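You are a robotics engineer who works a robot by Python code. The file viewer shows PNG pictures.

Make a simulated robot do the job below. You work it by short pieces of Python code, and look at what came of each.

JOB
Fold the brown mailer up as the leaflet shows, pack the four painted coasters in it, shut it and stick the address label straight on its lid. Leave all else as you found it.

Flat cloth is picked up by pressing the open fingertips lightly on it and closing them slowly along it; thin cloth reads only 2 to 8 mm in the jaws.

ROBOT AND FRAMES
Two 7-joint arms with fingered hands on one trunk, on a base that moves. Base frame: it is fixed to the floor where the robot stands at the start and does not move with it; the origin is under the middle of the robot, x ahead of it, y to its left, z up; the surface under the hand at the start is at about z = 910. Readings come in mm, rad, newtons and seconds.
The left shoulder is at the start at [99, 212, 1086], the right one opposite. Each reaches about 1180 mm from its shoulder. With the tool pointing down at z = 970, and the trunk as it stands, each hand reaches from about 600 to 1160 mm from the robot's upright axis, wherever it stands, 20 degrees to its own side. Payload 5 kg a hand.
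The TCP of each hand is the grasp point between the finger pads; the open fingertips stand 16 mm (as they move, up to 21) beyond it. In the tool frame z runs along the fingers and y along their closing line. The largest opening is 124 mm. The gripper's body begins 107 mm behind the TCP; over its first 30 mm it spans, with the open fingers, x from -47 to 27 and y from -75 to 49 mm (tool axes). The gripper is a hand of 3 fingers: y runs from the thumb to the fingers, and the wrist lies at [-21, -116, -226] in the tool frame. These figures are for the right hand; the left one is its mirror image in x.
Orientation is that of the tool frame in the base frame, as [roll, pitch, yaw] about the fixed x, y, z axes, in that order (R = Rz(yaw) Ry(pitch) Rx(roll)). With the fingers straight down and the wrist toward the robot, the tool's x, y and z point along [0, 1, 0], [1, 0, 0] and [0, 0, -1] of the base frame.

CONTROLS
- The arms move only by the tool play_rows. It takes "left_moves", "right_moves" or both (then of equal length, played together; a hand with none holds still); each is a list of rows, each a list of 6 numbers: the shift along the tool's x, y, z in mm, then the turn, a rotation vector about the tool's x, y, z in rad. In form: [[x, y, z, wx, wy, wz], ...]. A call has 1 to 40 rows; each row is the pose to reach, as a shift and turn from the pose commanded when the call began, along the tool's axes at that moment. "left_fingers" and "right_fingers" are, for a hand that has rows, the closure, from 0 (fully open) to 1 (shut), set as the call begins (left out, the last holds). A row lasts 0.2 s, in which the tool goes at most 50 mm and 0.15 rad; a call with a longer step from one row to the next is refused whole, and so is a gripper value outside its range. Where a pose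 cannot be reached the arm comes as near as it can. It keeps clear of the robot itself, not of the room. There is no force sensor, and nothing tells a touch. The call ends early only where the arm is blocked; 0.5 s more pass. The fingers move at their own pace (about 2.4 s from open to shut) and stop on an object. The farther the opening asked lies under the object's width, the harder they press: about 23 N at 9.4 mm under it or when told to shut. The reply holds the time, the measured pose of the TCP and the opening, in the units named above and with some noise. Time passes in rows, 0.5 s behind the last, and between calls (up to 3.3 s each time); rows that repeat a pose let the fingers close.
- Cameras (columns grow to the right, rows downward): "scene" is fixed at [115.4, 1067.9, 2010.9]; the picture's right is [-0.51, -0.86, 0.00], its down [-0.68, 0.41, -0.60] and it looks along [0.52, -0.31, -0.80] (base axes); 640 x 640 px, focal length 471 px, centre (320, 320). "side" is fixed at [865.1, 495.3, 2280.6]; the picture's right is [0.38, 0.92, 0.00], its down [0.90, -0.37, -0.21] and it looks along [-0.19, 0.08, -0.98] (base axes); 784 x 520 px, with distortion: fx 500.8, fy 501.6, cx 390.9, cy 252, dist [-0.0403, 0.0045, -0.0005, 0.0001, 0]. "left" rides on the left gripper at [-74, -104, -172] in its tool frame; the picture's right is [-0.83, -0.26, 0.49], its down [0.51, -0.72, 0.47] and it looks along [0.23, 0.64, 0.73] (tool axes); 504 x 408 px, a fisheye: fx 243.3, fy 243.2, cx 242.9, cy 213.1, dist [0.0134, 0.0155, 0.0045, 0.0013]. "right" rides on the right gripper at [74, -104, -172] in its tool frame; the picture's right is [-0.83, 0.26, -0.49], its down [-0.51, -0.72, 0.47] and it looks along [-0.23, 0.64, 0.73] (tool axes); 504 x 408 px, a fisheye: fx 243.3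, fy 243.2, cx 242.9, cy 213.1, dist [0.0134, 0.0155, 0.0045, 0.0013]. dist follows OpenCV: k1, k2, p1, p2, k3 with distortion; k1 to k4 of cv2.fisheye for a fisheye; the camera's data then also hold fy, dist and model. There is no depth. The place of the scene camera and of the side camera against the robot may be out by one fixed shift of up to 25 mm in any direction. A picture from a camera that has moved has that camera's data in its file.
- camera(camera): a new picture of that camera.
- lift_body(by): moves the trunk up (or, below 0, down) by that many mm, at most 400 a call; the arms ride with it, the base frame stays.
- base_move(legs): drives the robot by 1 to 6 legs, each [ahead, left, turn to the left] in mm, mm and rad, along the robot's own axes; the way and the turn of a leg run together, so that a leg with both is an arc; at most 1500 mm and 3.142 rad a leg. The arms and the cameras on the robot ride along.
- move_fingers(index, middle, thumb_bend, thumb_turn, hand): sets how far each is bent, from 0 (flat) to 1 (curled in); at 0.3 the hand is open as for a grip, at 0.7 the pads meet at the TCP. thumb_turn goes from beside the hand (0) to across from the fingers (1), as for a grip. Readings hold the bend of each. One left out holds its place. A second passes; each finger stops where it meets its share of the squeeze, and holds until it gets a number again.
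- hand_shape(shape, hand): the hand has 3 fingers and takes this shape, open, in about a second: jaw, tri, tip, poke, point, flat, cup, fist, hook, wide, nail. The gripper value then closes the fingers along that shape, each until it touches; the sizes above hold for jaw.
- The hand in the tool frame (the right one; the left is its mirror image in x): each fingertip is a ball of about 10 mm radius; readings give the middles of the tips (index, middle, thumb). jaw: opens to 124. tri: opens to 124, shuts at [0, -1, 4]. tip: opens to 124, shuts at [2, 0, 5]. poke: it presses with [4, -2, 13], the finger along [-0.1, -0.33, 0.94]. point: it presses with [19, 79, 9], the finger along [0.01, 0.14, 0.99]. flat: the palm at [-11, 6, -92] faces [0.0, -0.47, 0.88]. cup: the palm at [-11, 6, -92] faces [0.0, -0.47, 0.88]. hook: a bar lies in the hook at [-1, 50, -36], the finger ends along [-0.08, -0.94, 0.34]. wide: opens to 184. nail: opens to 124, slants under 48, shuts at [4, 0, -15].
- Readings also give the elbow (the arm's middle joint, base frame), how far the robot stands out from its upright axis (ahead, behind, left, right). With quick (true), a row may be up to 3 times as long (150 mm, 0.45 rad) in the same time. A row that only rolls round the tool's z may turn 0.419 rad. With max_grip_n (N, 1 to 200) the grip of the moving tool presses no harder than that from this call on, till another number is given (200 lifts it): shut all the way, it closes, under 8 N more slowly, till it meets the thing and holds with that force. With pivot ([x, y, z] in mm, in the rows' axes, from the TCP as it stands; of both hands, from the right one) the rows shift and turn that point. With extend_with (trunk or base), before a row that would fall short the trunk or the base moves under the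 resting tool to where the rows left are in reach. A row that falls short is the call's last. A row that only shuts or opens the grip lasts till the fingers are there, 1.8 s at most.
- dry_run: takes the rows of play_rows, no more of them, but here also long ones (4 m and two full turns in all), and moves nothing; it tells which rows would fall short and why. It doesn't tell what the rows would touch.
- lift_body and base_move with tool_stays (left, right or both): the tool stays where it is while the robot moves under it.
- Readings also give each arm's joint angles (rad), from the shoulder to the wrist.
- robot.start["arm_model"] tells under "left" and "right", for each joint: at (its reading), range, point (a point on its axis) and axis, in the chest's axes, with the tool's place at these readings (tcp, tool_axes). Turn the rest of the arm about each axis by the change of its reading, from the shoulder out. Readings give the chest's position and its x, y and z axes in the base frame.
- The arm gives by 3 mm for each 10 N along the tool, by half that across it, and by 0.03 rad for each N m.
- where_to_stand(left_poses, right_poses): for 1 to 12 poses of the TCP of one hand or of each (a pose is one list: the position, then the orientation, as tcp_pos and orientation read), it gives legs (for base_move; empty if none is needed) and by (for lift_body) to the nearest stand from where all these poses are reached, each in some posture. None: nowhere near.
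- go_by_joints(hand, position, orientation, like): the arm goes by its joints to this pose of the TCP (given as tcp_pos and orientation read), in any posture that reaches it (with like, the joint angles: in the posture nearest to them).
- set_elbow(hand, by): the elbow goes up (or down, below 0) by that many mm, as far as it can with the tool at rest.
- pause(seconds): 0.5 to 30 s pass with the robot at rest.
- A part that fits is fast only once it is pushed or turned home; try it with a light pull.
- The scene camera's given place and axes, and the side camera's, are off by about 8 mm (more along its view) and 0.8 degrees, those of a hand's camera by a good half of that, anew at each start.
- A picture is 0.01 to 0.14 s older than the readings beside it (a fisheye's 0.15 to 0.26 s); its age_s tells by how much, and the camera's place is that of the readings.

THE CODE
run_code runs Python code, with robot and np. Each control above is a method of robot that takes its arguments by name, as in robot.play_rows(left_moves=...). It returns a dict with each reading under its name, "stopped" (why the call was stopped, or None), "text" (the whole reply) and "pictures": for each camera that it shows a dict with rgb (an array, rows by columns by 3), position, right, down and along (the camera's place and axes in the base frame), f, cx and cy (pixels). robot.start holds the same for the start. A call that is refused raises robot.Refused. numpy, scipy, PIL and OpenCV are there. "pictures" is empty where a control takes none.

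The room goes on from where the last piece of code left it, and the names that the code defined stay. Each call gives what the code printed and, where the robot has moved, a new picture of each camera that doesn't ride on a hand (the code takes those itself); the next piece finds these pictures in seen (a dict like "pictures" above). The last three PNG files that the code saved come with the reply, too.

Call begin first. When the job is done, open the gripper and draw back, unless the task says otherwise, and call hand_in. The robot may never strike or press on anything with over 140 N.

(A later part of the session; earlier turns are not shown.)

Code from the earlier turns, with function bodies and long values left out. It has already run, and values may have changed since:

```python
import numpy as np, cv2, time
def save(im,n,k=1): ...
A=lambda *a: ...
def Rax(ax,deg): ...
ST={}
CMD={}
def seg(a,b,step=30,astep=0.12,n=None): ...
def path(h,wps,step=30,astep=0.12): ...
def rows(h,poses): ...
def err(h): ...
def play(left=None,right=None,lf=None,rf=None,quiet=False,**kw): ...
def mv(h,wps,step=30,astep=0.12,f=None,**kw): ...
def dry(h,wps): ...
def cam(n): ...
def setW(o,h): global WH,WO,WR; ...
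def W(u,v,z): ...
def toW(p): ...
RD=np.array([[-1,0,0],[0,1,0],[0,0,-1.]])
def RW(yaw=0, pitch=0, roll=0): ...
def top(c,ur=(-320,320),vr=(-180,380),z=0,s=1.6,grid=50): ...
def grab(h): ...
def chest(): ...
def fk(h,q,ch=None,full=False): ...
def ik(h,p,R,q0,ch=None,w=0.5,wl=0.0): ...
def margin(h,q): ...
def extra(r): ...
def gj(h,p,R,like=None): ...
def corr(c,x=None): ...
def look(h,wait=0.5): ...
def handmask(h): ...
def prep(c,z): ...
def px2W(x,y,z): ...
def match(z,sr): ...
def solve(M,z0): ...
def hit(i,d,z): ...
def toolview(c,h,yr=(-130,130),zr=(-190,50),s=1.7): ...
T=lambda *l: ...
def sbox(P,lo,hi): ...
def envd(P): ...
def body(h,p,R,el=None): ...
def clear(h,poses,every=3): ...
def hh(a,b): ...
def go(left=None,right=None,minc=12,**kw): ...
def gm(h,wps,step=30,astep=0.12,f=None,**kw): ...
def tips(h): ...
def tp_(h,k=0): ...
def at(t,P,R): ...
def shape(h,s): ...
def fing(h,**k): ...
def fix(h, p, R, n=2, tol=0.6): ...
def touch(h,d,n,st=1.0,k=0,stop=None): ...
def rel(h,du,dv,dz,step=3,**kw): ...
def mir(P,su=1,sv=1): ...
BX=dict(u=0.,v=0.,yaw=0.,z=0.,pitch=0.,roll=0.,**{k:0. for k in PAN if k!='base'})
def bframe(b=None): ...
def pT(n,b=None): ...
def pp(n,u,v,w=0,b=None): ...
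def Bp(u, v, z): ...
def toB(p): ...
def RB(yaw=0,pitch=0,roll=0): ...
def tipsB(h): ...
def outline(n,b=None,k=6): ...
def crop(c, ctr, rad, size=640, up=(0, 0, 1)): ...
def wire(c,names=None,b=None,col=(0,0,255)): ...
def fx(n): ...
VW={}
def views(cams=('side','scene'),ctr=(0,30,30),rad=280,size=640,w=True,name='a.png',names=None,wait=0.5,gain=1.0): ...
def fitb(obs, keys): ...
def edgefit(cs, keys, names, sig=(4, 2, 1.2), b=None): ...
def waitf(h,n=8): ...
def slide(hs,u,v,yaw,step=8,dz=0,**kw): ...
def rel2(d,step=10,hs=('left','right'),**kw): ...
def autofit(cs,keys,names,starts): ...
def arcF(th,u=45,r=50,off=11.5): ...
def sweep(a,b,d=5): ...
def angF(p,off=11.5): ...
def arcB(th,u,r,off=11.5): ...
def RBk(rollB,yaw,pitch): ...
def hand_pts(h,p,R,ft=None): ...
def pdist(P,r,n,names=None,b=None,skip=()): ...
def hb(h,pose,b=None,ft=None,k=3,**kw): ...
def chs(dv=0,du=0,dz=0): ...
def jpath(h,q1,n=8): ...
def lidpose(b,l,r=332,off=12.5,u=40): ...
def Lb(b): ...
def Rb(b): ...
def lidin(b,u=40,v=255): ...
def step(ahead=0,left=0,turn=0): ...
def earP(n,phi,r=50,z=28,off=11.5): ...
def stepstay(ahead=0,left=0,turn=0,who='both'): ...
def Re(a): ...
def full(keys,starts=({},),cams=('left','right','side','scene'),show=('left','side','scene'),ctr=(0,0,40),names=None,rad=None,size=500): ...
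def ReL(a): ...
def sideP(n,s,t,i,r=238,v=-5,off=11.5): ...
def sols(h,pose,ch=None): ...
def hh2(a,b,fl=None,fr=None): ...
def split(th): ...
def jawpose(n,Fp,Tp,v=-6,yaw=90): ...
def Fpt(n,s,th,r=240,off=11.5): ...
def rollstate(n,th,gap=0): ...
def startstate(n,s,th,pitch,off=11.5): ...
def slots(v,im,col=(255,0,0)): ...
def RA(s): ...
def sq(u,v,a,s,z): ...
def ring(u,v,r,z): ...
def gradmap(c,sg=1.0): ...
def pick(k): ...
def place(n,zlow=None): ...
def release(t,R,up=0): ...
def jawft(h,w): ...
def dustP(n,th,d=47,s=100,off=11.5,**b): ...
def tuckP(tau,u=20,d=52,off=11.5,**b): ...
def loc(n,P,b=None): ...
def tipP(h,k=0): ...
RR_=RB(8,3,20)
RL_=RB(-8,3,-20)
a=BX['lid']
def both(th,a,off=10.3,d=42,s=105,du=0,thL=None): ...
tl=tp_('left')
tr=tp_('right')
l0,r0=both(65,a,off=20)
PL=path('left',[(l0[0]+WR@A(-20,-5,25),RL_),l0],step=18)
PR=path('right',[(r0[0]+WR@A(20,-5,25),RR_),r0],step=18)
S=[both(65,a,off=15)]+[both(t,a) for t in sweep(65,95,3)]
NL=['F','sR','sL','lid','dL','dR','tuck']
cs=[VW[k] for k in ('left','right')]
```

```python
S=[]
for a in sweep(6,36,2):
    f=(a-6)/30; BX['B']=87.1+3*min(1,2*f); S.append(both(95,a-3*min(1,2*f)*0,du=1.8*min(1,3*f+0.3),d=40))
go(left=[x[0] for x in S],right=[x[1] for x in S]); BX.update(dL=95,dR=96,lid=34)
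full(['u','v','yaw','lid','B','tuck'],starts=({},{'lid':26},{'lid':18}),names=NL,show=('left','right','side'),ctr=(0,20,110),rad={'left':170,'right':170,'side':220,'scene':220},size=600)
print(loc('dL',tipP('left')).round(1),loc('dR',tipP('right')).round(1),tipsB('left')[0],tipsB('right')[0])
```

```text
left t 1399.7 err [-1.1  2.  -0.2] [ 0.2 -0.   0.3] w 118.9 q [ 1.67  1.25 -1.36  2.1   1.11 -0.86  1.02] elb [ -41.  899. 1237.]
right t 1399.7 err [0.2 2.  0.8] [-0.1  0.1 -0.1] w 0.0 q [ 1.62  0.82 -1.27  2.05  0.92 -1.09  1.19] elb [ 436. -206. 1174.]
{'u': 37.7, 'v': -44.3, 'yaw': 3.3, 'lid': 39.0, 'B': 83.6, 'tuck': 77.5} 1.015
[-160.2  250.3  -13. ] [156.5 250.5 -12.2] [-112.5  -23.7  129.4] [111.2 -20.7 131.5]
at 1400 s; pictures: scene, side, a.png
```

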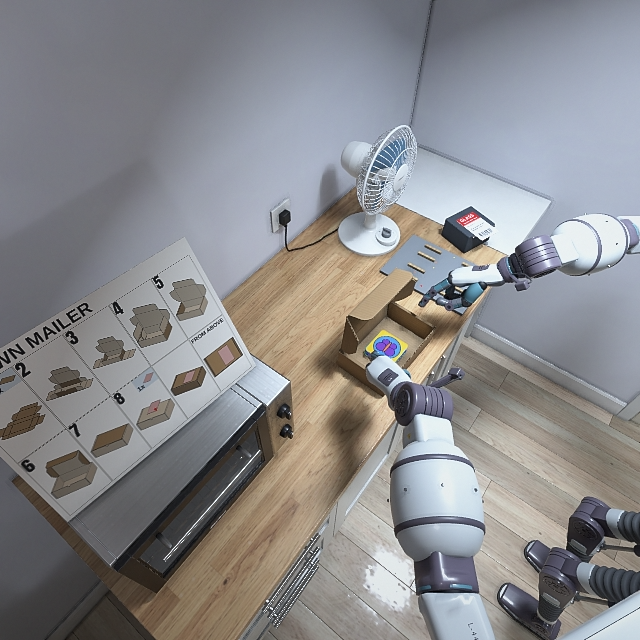

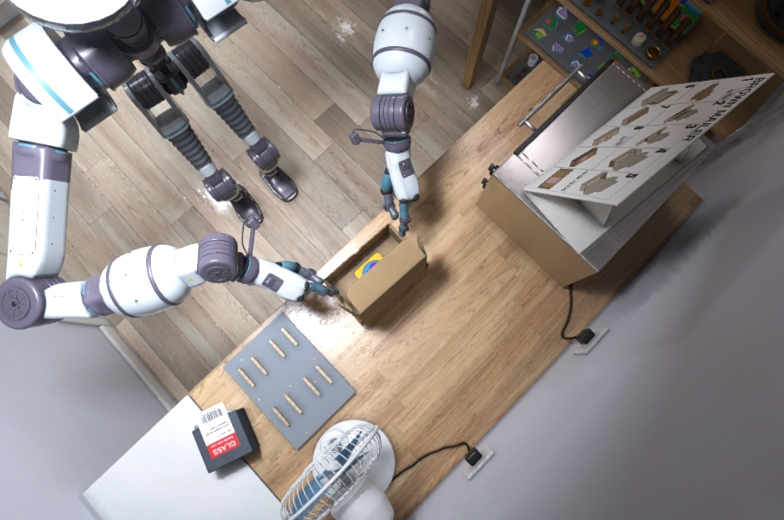

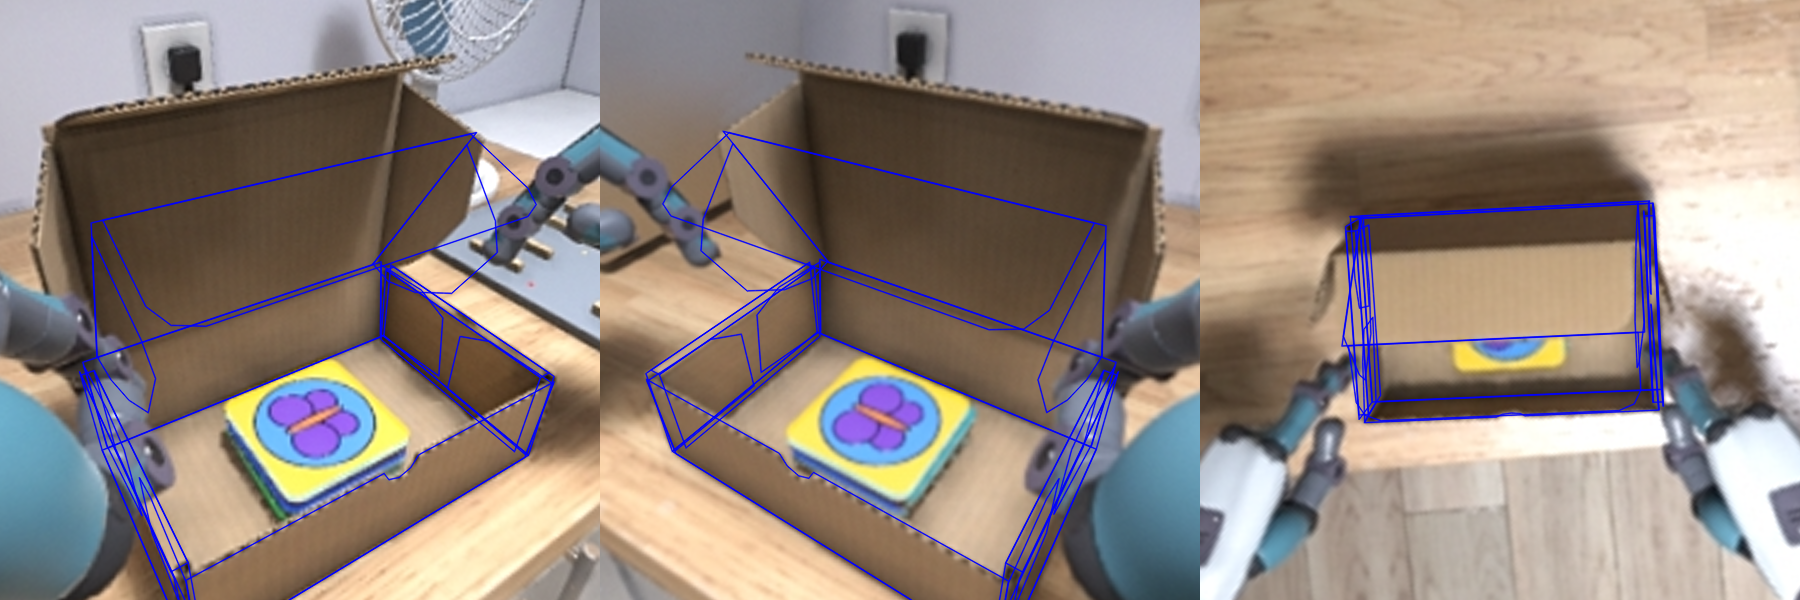

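```python
BX.update(lid=6,B=87,tuck=69,dL=66,dR=68)
autofit([VW[k] for k in ('left','right','side','scene')],['u','v','yaw','lid','B','tuck','dL','dR'],NL,({},{'lid':10},{'lid':3,'B':90}))
save(np.concatenate([wire(VW[k]) for k in ('left','right')]+[crop(VW['rawright'],pp('dL',-120,155),45,600)['rgb']],1),'a.png')
save(np.concatenate([crop(VW['rawright'],tipP('left'),50,600)['rgb'],crop(VW['rawleft'],tipP('right'),50,600)['rgb']],1),'b.png')
```

```text
{'u': 37.6, 'v': -44.5, 'yaw': 3.2, 'lid': 9.3, 'B': 85.1, 'tuck': 69.9, 'dL': 70.2, 'dR': 72.5} 1.182
at 1400 s; pictures: a.png, b.png
```

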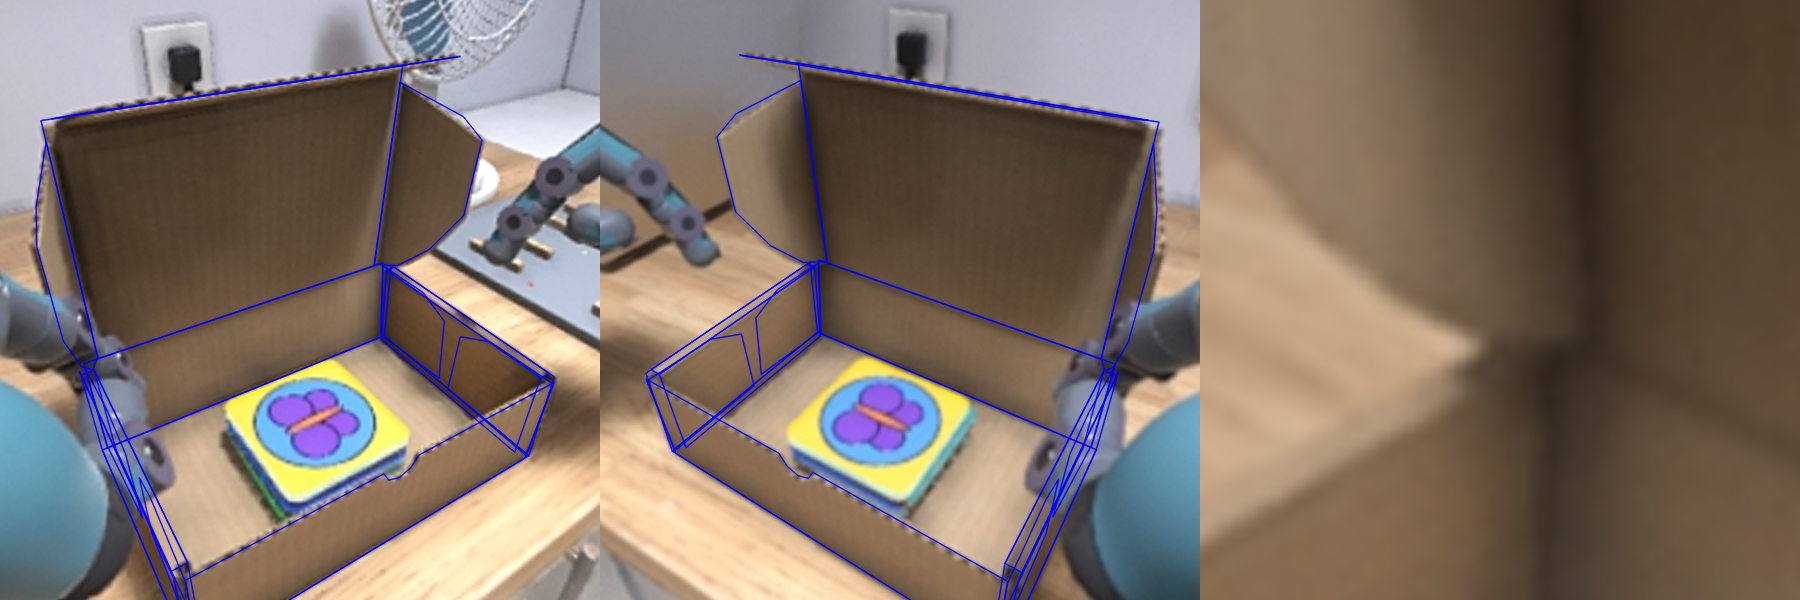

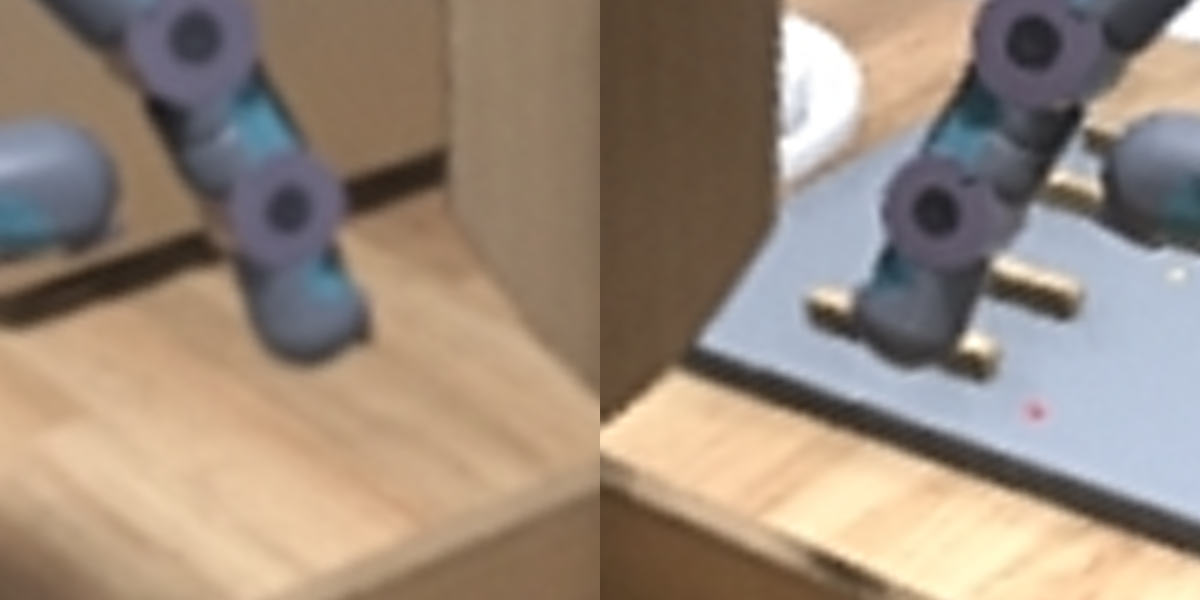

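```python
def cornerpose(h,a,pit,ft,yaw=22,th=95,sI=108,back=0,out=0,Bv=None,uT=None):
    sg=1 if h=='right' else -1; b=dict(BX,lid=a)
    if Bv: b['B']=Bv
    Rb=WR@Rax([0,0,1],BX['yaw'])
    R_=Rb@Rax([1,0,0],pit)@Rax([0,0,1],sg*yaw)@RD
    dIT=Rb.T@R_@(ft[0]-ft[2])
    uT=uT or 111.7
    I=pp('lid',sg*(uT+out)+dIT[0],142.5+sI,-(11.0+back),b)
    return at(ft[0],I,R_)
for h,n in (('right','R'),('left','L')):
  ft=jawft(h,38); q=np.array(ST[h+'_joint angles'])
  for a,pit in ((4,14),(20,20),(35,26),(50,35),(58,42)):
    P_=cornerpose(h,a,pit,ft,Bv=90); b=dict(lid=a,B=90,dR=95,dL=95)
    q,e=ik(h,*P_,q,w=1,wl=1); T=P_[0]+P_[1]@ft[2]
    print(h,a,pit,'thumb',(np.abs(loc('d'+n,T,dict(BX,**b)))-A(104.5,142.5,0)).round(1),toB(T).round(),hb(h,P_,b,ft=ft,skip=('idx_tip','thb_tip'),k=3),q.round(2),clear(h,[P_])[0])
```

```text
right 4 14 thumb [ 39.3 100.   10.7] [112.  28. 166.] [(4, 'dR', 'thb8'), (4, 'lid', 'idx8'), (7, 'tuck', 'idx6')] [ 1.83  0.56 -1.39  1.71  0.81 -1.09  0.78] (163, 'fan', 'knuckle', 0)
right 20 20 thumb [ 39.9 109.   10.7] [112.  -1. 158.] [(5, 'dR', 'thb8'), (8, 'lid', 'idx8'), (8, 'tuck', 'thb4')] [ 1.78  0.61 -1.38  1.85  0.64 -1.1   0.89] (196, 'fan', 'knuckle', 0)
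right 35 26 thumb [ 39.1 117.1  10.7] [112. -25. 143.] [(8, 'tuck', 'thb7'), (9, 'dR', 'mid_tip'), (9, 'lid', 'mid_tip')] [ 1.71  0.65 -1.38  1.97  0.44 -1.11  0.97] (201, 'counter', 'thumb', 0)
right 50 35 thumb [ 37.9 122.3  10.5] [112. -44. 119.] [(5, 'tuck', 'thb7'), (8, 'dR', 'mid_tip'), (8, 'lid', 'mid_tip')] [ 1.6   0.68 -1.39  2.06  0.15 -1.11  1.06] (167, 'counter', 'thumb', 0)
right 58 42 thumb [ 37.7 123.2  10.5] [112. -50. 102.] [(5, 'tuck', 'thb7'), (8, 'dR', 'mid_tip'), (8, 'lid', 'mid_tip')] [ 1.52  0.69 -1.39  2.09 -0.08 -1.1   1.12] (142, 'counter', 'thumb', 0)
left 4 14 thumb [ 39.3 100.   10.7] [-112.   28.  166.] [(4, 'dL', 'thb8'), (4, 'lid', 'idx8'), (7, 'tuck', 'idx6')] [ 1.84  0.96 -1.41  1.82  0.94 -0.96  0.67] (153, 'knob', 'arm', 0)
left 20 20 thumb [ 39.9 109.   10.7] [-112.   -1.  158.] [(5, 'dL', 'thb8'), (8, 'lid', 'idx8'), (8, 'tuck', 'thb4')] [ 1.78  1.02 -1.38  1.96  0.75 -0.93  0.79] (177, 'knob', 'arm', 0)
left 35 26 thumb [ 39.1 117.1  10.7] [-112.  -25.  143.] [(8, 'tuck', 'thb7'), (9, 'dL', 'mid_tip'), (9, 'lid', 'mid_tip')] [ 1.69  1.07 -1.36  2.07  0.53 -0.91  0.91] (197, 'knob', 'cuff', 0)
left 50 35 thumb [ 37.9 122.3  10.5] [-112.  -44.  119.] [(5, 'tuck', 'thb7'), (8, 'dL', 'mid_tip'), (8, 'lid', 'mid_tip')] [ 1.54  1.11 -1.33  2.16  0.2  -0.89  1.07] (167, 'counter', 'thumb', 0)
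left 58 42 thumb [ 37.7 123.2  10.5] [-112.  -50.  102.] [(5, 'tuck', 'thb7'), (8, 'dL', 'mid_tip'), (8, 'lid', 'mid_tip')] [ 1.43  1.12 -1.3   2.19 -0.07 -0.88  1.19] (142, 'counter', 'thumb', 0)
at 1400 s; pictures: none, as the robot has not moved
```

```python
Rb=WR@Rax([0,0,1],BX['yaw'])
go(left=path('left',[(CMD['left'][0]+Rb@A(-50,0,10),None),(Bp(-185,0,215),RB(-18,12))],step=20),right=path('right',[(CMD['right'][0]+Rb@A(50,0,10),None),(Bp(215,0,215),RB(18,12))],step=20),quiet=True)
shape('left','jaw'); shape('right','jaw'); play(lf=1-38/124,rf=1-38/124,quiet=True,max_grip_n=200); waitf('left'); waitf('right')
FT={h:np.array(ST[h+'_fingertips'],float) for h in ('left','right')}; print(FT)
a=BX['lid']
pre={h:cornerpose(h,a,14,FT[h],sI=102,back=5,out=35) for h in FT}
P={h:path(h,[cornerpose(h,a,14,FT[h],sI=102,back=8,out=65),pre[h]],step=15) for h in FT}
for h in FT: print(min(hb(h,x,k=1) for x in P[h]),clear(h,P[h]))
go(**P); print([fix(h,*pre[h]).round(1) for h in FT])
full(['u','v','yaw','lid','B'],names=NL,show=('left','right','side'),ctr=(0,30,130),rad={'left':190,'right':190,'side':220,'scene':220},size=600)
```

```text
{'left': array([[ -8.2,  27.2,   5.5],
       [ 15.8,  27. ,   4.2],
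       [  0.3, -29.9,   2.7]]), 'right': array([[  7.8,  29.6,   5.1],
       [-16.1,  28.8,   5.4],
       [ -0.3, -30. ,   3.9]])}
[(9, 'dL', 'idx_tip')] ((125, 'oven', 'cuff', 6), 0.0, 0.61)
[(9, 'dR', 'idx_tip')] ((119, 'fan', 'knuckle', 6), 0.0, 0.65)
left t 1411.6 err [-1.1  4.2  0.5] [ 0.1 -0.1  0.2] w 39.0 q [ 1.81  0.99 -1.36  1.78  0.97 -0.92  0.58] elb [  77.  868. 1244.]
right t 1411.6 err [-1.   0.7  1.8] [ 0.   0.1 -0.1] w 36.1 q [ 1.8   0.6  -1.34  1.7   0.83 -1.07  0.72] elb [ 485. -104. 1218.]
[array([-0. , -0.1, -0.7]), array([ 0.8,  0.5, -1.4])]
{'u': 37.9, 'v': -45.6, 'yaw': 2.9, 'lid': 5.5, 'B': 87.7} 1.031
at 1414 s; pictures: scene, side, a.png
```

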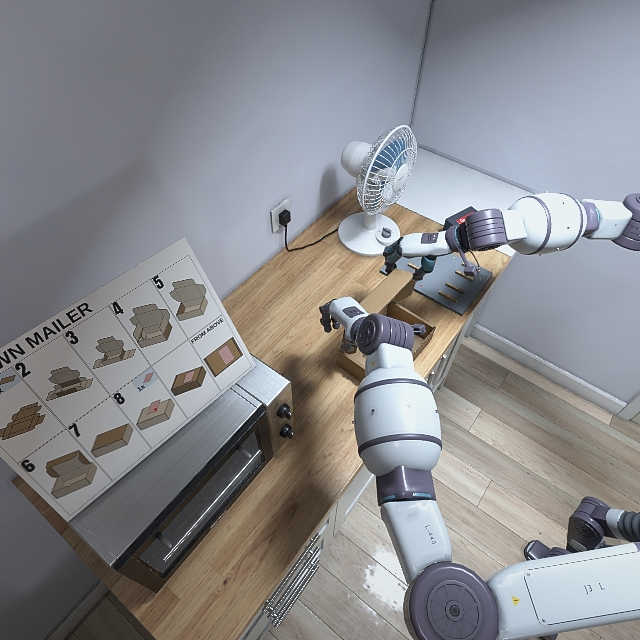

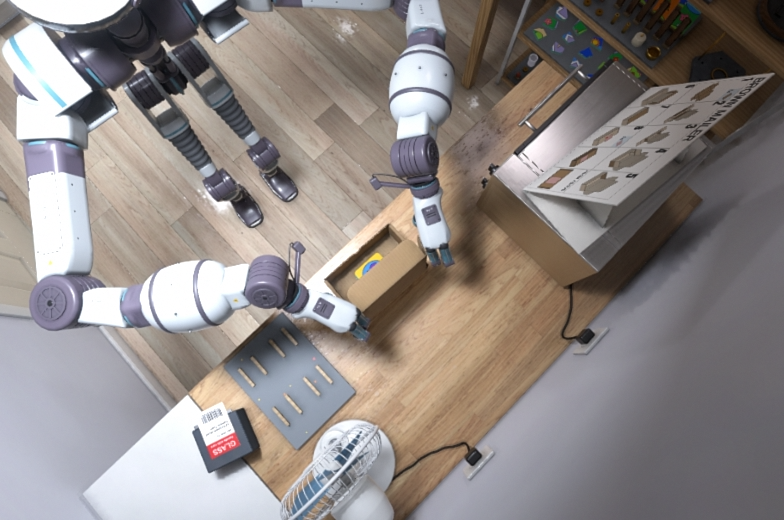

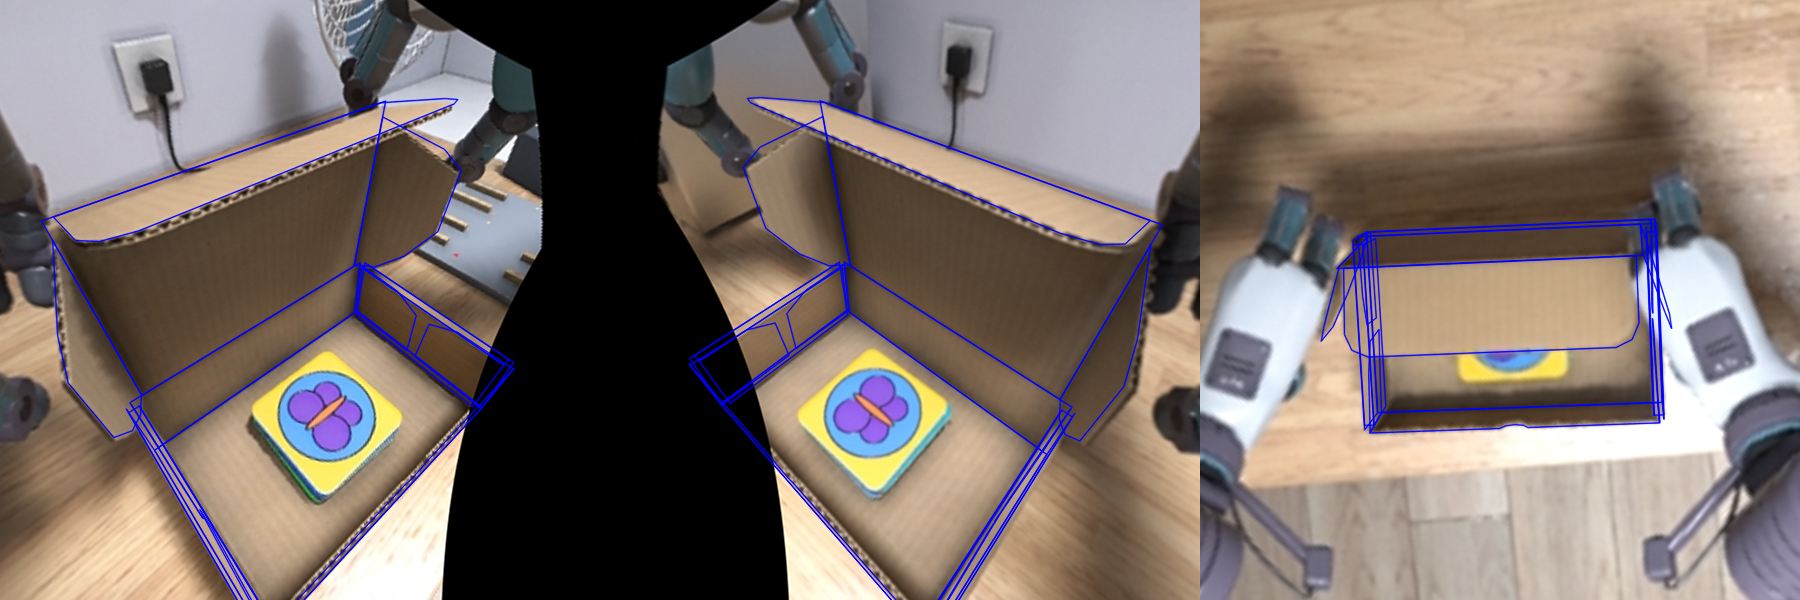

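```python
a=BX['lid']; FT={h:np.array(ST[h+'_fingertips'],float) for h in ('left','right')}
P={h:[cornerpose(h,a,14,FT[h],sI=102,back=4,out=o,uT=111) for o in sweep(31,0,3.5)]+[cornerpose(h,aa,14+(aa-a)*0.4,FT[h],sI=102,uT=111,Bv=BX['B']+1.5*(aa-a)/9) for aa in sweep(a,15,2)] for h in FT}
go(**P); BX.update(lid=14,dL=94,dR=94)
def rep():
    for h,n in (('left','L'),('right','R')): print(h,'thumb',(np.abs(loc('d'+n,tipP(h,2)))-A(104.5,142.5,0)).round(1),'index',(loc('lid',tipP(h,0))-A(0,142.5,0)).round(1),tipsB(h)[2])
full(['u','v','yaw','lid','B','dL','dR'],names=NL,cams=('left','right','side'),show=('left','right','side'),ctr=(0,30,130),rad={'left':190,'right':190,'side':220,'scene':220},size=600); rep()
```

```text
left t 1417.9 err [-0.7  1.2  0.2] [ 0.   0.4 -0.3] w 38.1 q [ 1.78  0.99 -1.36  1.9   0.83 -0.94  0.71] elb [  80.  867. 1231.]
right t 1417.9 err [ 1.7  0.5 -1.5] [-0.1 -0.2  0.4] w 37.1 q [ 1.78  0.59 -1.37  1.8   0.68 -1.09  0.84] elb [ 484.  -99. 1207.]
{'u': 41.8, 'v': -36.9, 'yaw': 5.7, 'lid': 6.1, 'B': 99.9, 'dL': 97.2, 'dR': 101.3} 0.762
left thumb [ 24.6 100.3  14.9] index [-84.6 100.4 -21.7] [-116.2   10.   157.7]
right thumb [37.9 99.5  8.2] index [ 79.2 100.3 -15.4] [105.1  -1.9 153.5]
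at 1418 s; pictures: scene, side, a.png
```

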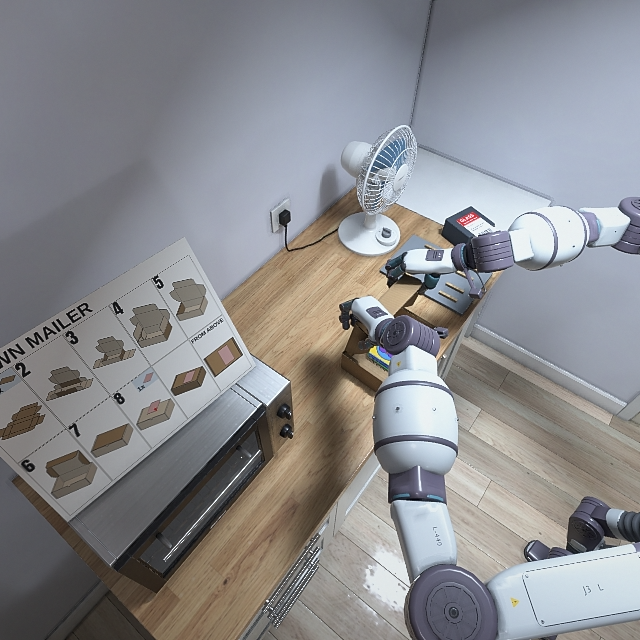

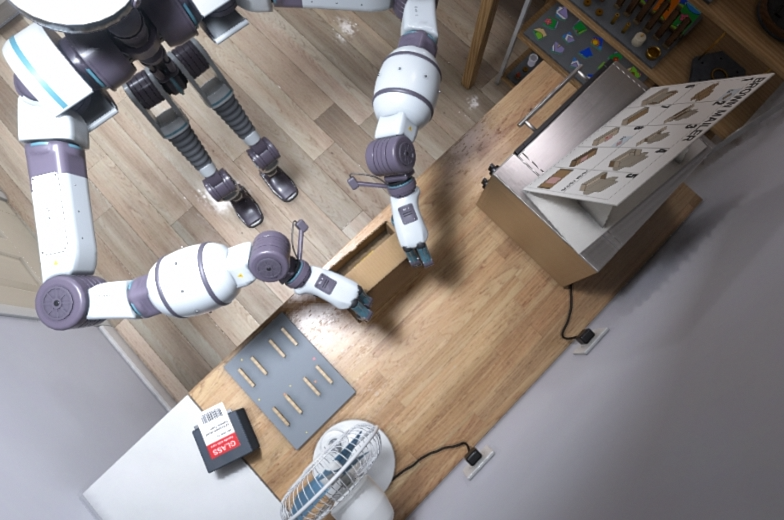

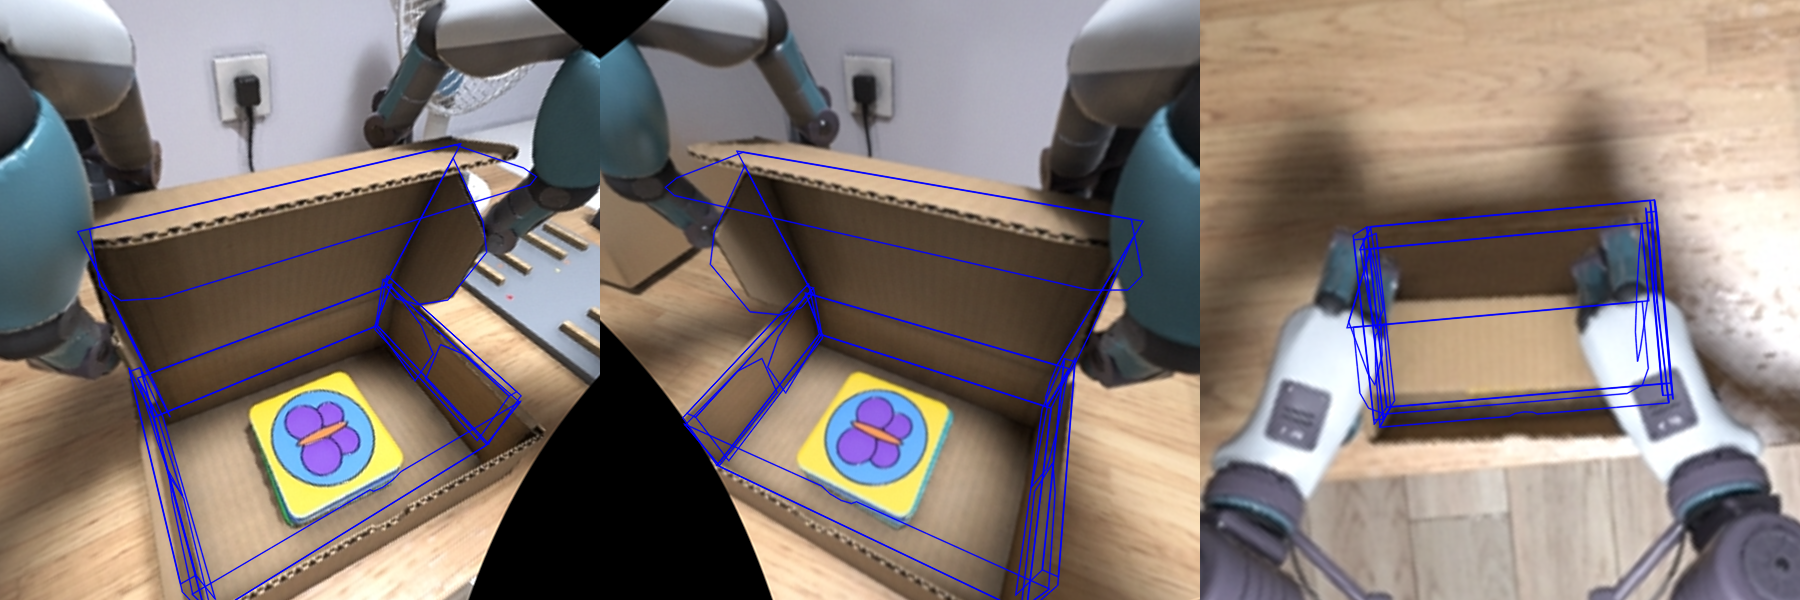

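```python
BX.update(u=38,v=-56,yaw=3,lid=6,B=90,dL=94,dR=94,tuck=70)
autofit([VW[k] for k in ('left','right','side')],['u','v','yaw','lid','B','dL','dR','tuck'],NL+['iL','iR','B'],({},{'v':-62,'lid':3},{'v':-52,'lid':9}))
save(np.concatenate([wire(VW[k]) for k in ('left','right','side')],1),'a.png'); rep()
```

```text
{'u': 39.8, 'v': -54.6, 'yaw': 2.9, 'lid': 13.6, 'B': 88.1, 'dL': 100.1, 'dR': 98.7, 'tuck': 64.2} 0.792
left thumb [33.9 97.5 15.4] index [-84.5 101.  -13.2] [-113.7   21.8  157.7]
right thumb [36.8 93.6  9.1] index [ 79.4  98.7 -14.9] [107.9  20.9 153.5]
at 1418 s; pictures: a.png
```

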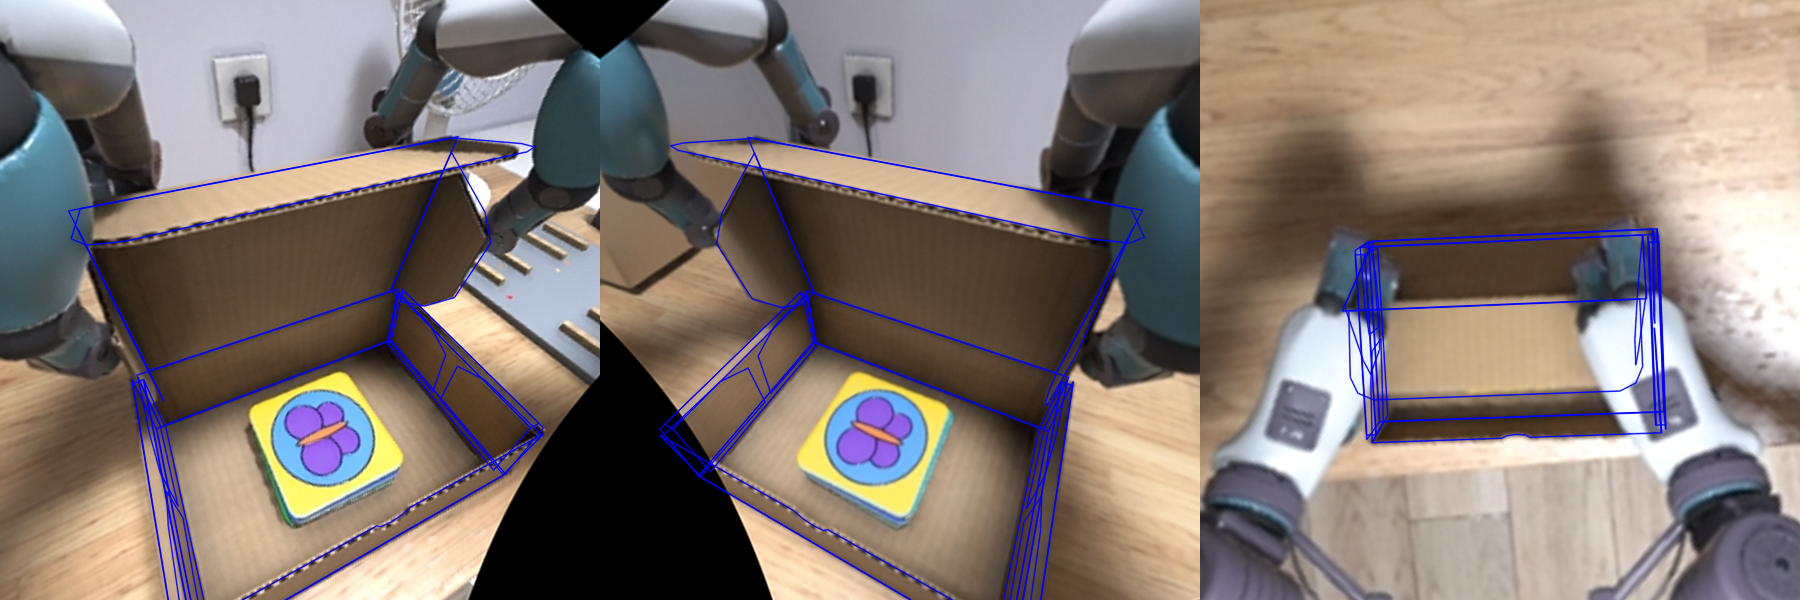

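```python
BX.update(tuck=70,lid=11,dL=95,dR=100)
autofit([VW[k] for k in ('left','right','side')],['u','v','yaw','lid','B'],NL+['iL','iR','B'],({},{'B':90,'lid':8})); rep()
a=BX['lid']; B0=BX['B']; P={h:[] for h in FT}
for f in np.linspace(0,1,13)[1:]:
    for h in FT: P[h].append(cornerpose(h,a+(31-a)*f,18+3*f,FT[h],sI=97-12*f,uT=110.5,back=2,Bv=B0+(89-B0)*f))
print([ (toB(P[h][0][0])-toB(CMD[h][0])).round(1) for h in FT])
go(**P); BX.update(lid=30,B=89,dL=97,dR=97)
def fitl(keys=('u','v','yaw','lid','B'),starts=({},),cams=('left','right','side'),names=None,ctr=(0,10,100)):
    full(list(keys),starts=starts,names=names or NL+['iL','iR'],cams=cams,show=cams[:3],ctr=ctr,rad={'left':190,'right':190,'side':200,'scene':200},size=600)
fitl(starts=({},{'v':BX['v']-8,'lid':25},{'v':BX['v']-16,'lid':20})); rep()
```

```text
{'u': 39.8, 'v': -54.6, 'yaw': 3.0, 'lid': 12.8, 'B': 87.4} 0.788
left thumb [38.  96.7 12.5] index [-84.3 101.4 -10.2] [-113.6   22.1  157.7]
right thumb [39.7 92.8 10.6] index [ 79.6  99.3 -11.6] [108.   20.8 153.5]
[array([ 1.9,  0.2, -5.2]), array([ 0.9,  0.5, -5.2])]
left t 1421.4 err [-1.1  1.8  1.3] [-0.1 -0.1 -0.2] w 34.9 q [ 1.73  1.04 -1.38  2.    0.67 -0.92  0.83] elb [  56.  875. 1221.]
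right t 1421.4 err [ 1.   0.7 -3.2] [-0.  -0.2  0.4] w 37.8 q [ 1.72  0.62 -1.37  1.9   0.55 -1.1   0.91] elb [ 474. -118. 1184.]
{'u': 40.4, 'v': -57.4, 'yaw': 3.2, 'lid': 25.8, 'B': 90.0} 0.815
left thumb [37.4 91.5 13. ] index [-82.6  85.6 -11.5] [-1.128e+02 -1.000e-01  1.350e+02]
right thumb [39.7 87.1 10.8] index [78.7 81.1 -9.7] [110.4   0.  130.3]
at 1422 s; pictures: scene, side, a.png
```

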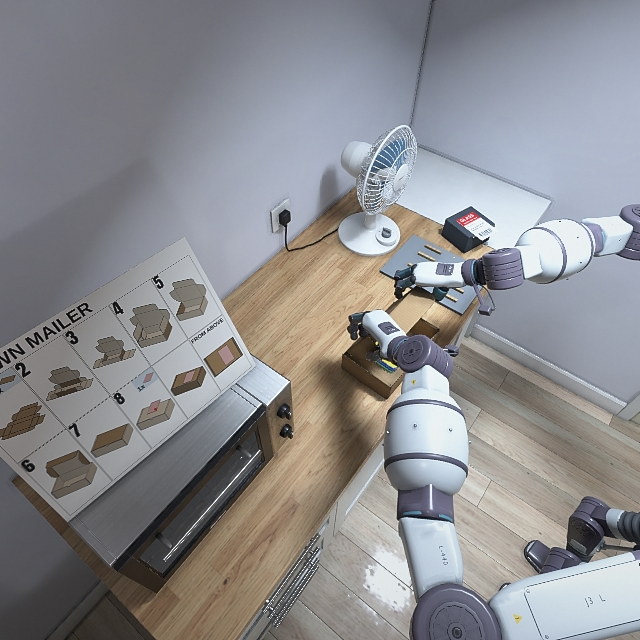

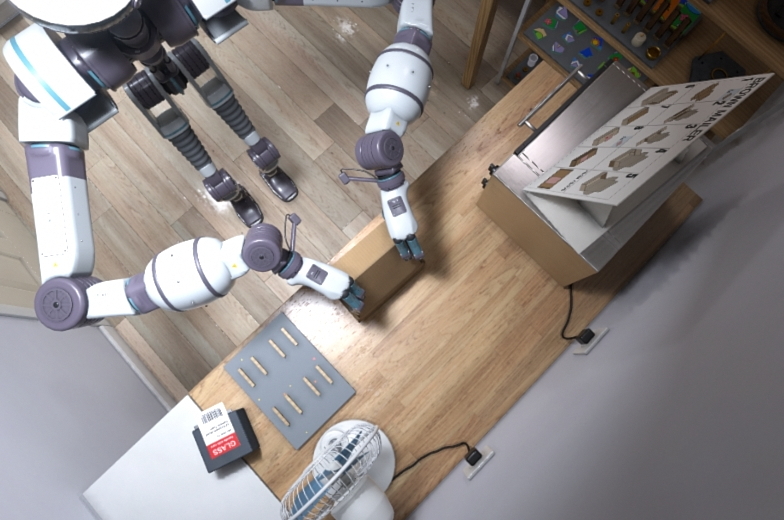

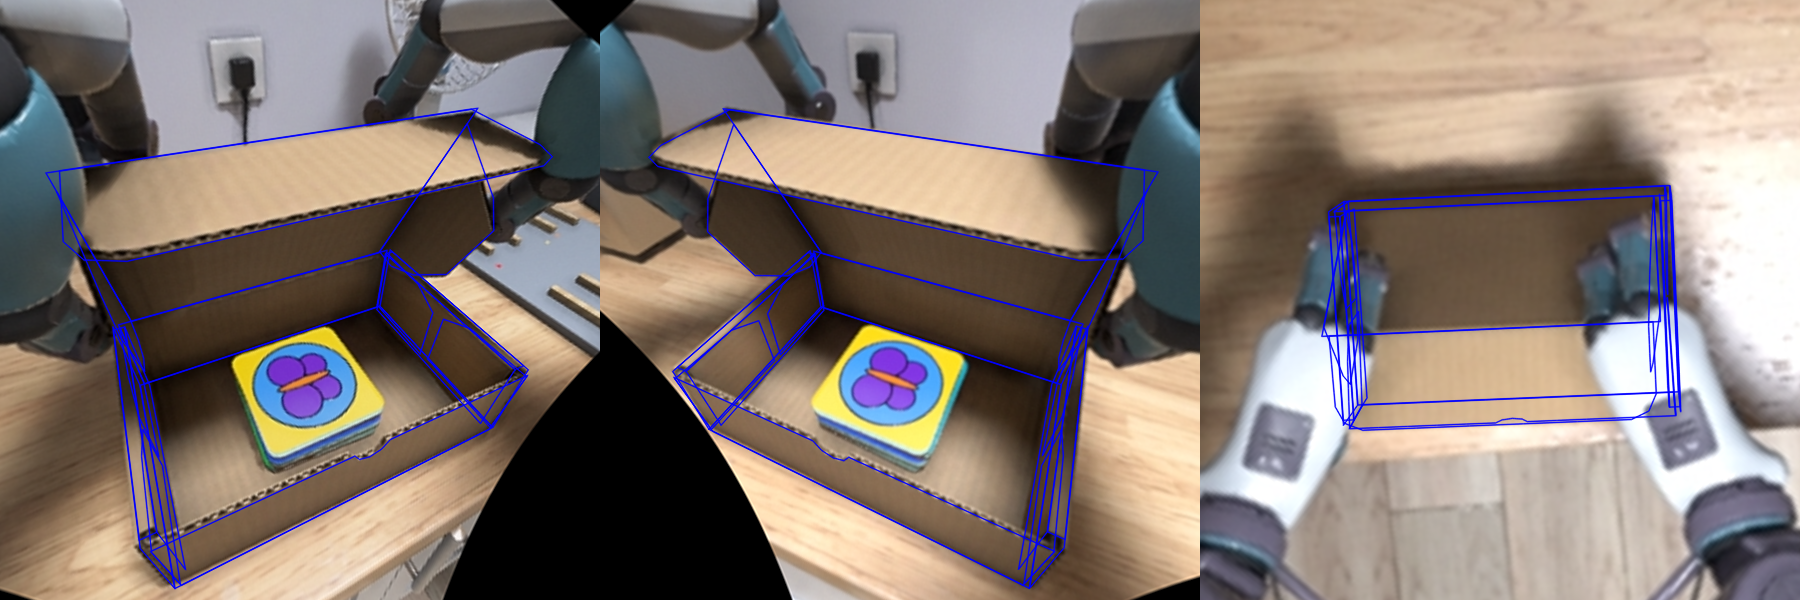

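```python
a=BX['lid']; P={h:[] for h in FT}
for f in np.linspace(0,1,15)[1:]:
    for h in FT: P[h].append(cornerpose(h,a+(55-a)*f,21+11*f,FT[h],sI=84-2*f,uT=110.5,back=0.5))
print([ (toB(P[h][0][0])-toB(CMD[h][0])).round(1) for h in FT],[hb(h,P[h][-1],{'lid':55},skip=('idx_tip','thb_tip')) for h in FT])
go(**P); BX.update(lid=53)
fitl(starts=({},{'v':BX['v']-8,'lid':47},{'v':BX['v']-16,'lid':40}),ctr=(0,0,80)); rep()
```

```text
[array([ 0.4, -2. , -0.9]), array([ 0.4, -1.3, -0.9])] [[(2, 'dL', 'thb8'), (4, 'tuck', 'thb5'), (9, 'lid', 'mid_tip')], [(3, 'dR', 'thb8'), (5, 'tuck', 'thb5'), (6, 'lid', 'mid_tip')]]
left t 1425.2 err [-1.1  1.9  0.3] [-0.1 -0.2 -0.3] w 37.9 q [ 1.55  1.1  -1.34  2.13  0.25 -0.88  1.05] elb [  15.  880. 1189.]
right t 1425.2 err [ 0.9  0.3 -0.8] [ 0.1 -0.3  0.3] w 38.2 q [ 1.6   0.67 -1.4   2.04  0.19 -1.09  1.06] elb [ 456. -144. 1142.]
{'u': 40.9, 'v': -62.2, 'yaw': 2.9, 'lid': 49.4, 'B': 91.0} 0.739
left thumb [37.7 96.7 13.1] index [-83.2  78.9  -9.4] [-112.9  -26.   101.1]
right thumb [38.9 93.  12. ] index [79.3 76.7 -8.6] [111.6 -23.8  98. ]
at 1426 s; pictures: scene, side, a.png
```

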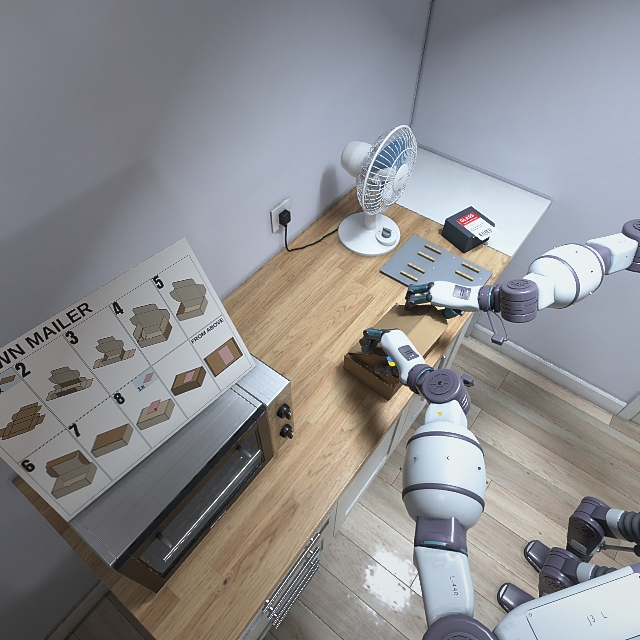

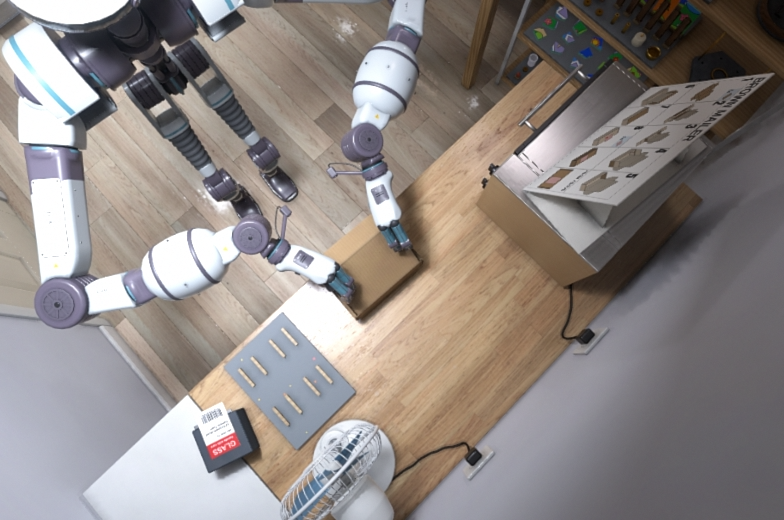

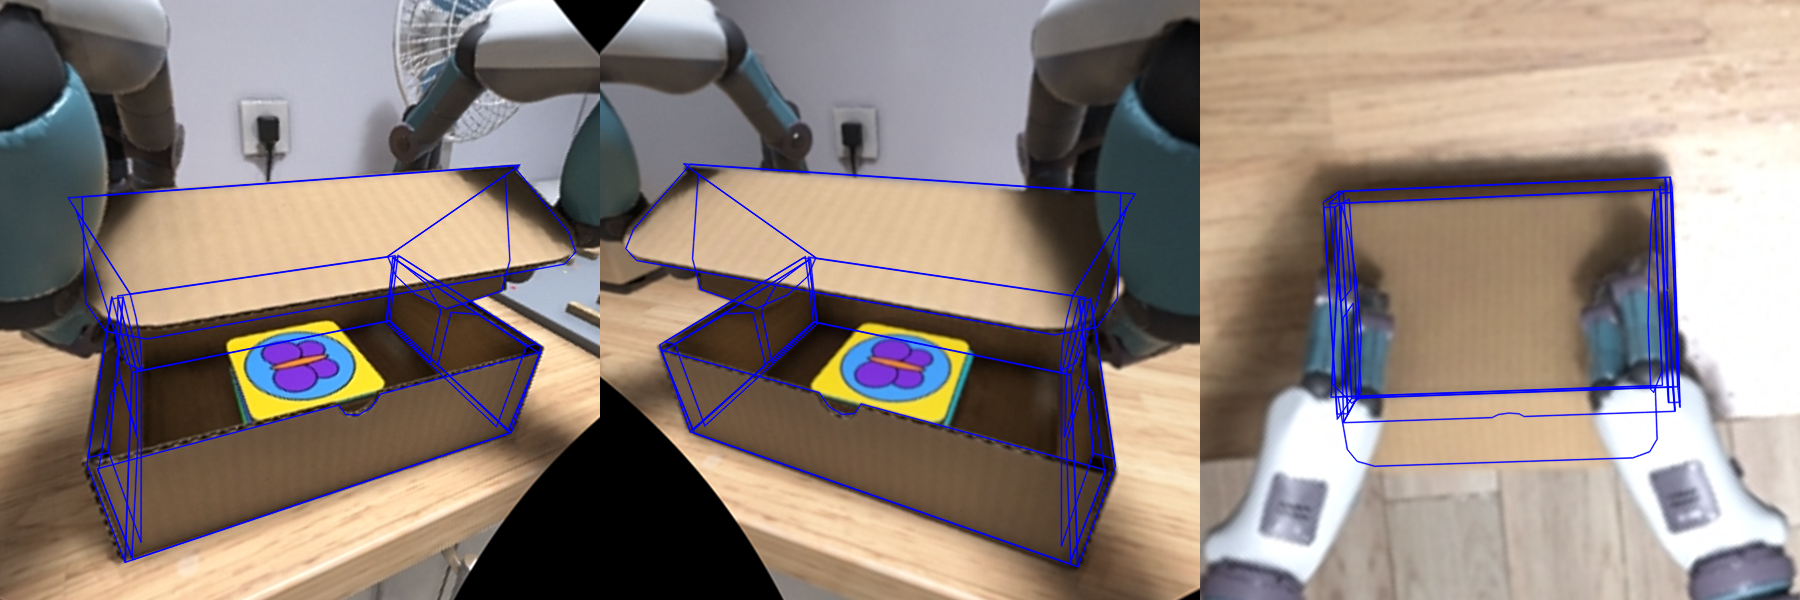

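```python
a=BX['lid']; BX['B']=90.5; P={h:[] for h in FT}
for f in np.linspace(0,1,7)[1:]:
    for h in FT: P[h].append(cornerpose(h,a+2+(61-a-2)*f,32+1*f,FT[h],sI=80+1*f,uT=110.5+2*f,back=0))
print([ (toB(P[h][0][0])-toB(CMD[h][0])).round(1) for h in FT],[hb(h,P[h][-1],{'lid':61},skip=('idx_tip',),k=4) for h in FT])
for h in FT: P[h]+=[cornerpose(h,61,33,FT[h],sI=81,uT=u_) for u_ in (115,118,121,124)]
go(**P,quiet=True); BX.update(lid=59,dL=89,dR=89)
fitl(starts=({},{'v':BX['v']-5,'lid':55}),ctr=(0,0,80)); rep()
P={h:[cornerpose(h,aa,33,FT[h],sI=81,uT=124) for aa in sweep(60,50,2)] for h in FT}
go(**P,quiet=True)
fitl(keys=('lid',),starts=({},{'lid':50},{'lid':55}),ctr=(0,0,80)); rep()
```

```text
[array([-0.1, -2.2,  0. ]), array([ 0.6, -3.4,  0. ])] [[(1, 'dL', 'thb_tip'), (7, 'tuck', 'thb6'), (8, 'lid', 'mid_tip'), (12, 'iL', 'thb_tip')], [(2, 'dR', 'thb_tip'), (5, 'lid', 'mid_tip'), (7, 'tuck', 'thb6'), (10, 'iR', 'thb_tip')]]
{'u': 41.1, 'v': -67.1, 'yaw': 3.3, 'lid': 55.4, 'B': 92.5} 0.733
left thumb [35.1 98.5 19.4] index [-95.1  76.2 -10. ] [-124.6  -30.3   92.5]
right thumb [37.5 94.8 18.1] index [92.4 74.  -9.1] [123.2 -28.4  88.4]
{'lid': 49.1} 0.705
left thumb [37.1 99.  20.6] index [-96.1  81.8 -11.5] [-125.7  -28.8  102.3]
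right thumb [41.1 94.7 17.5] index [92.5 78.9 -7.1] [122.7 -28.   96.4]
at 1431 s; pictures: scene, side, a.png
```

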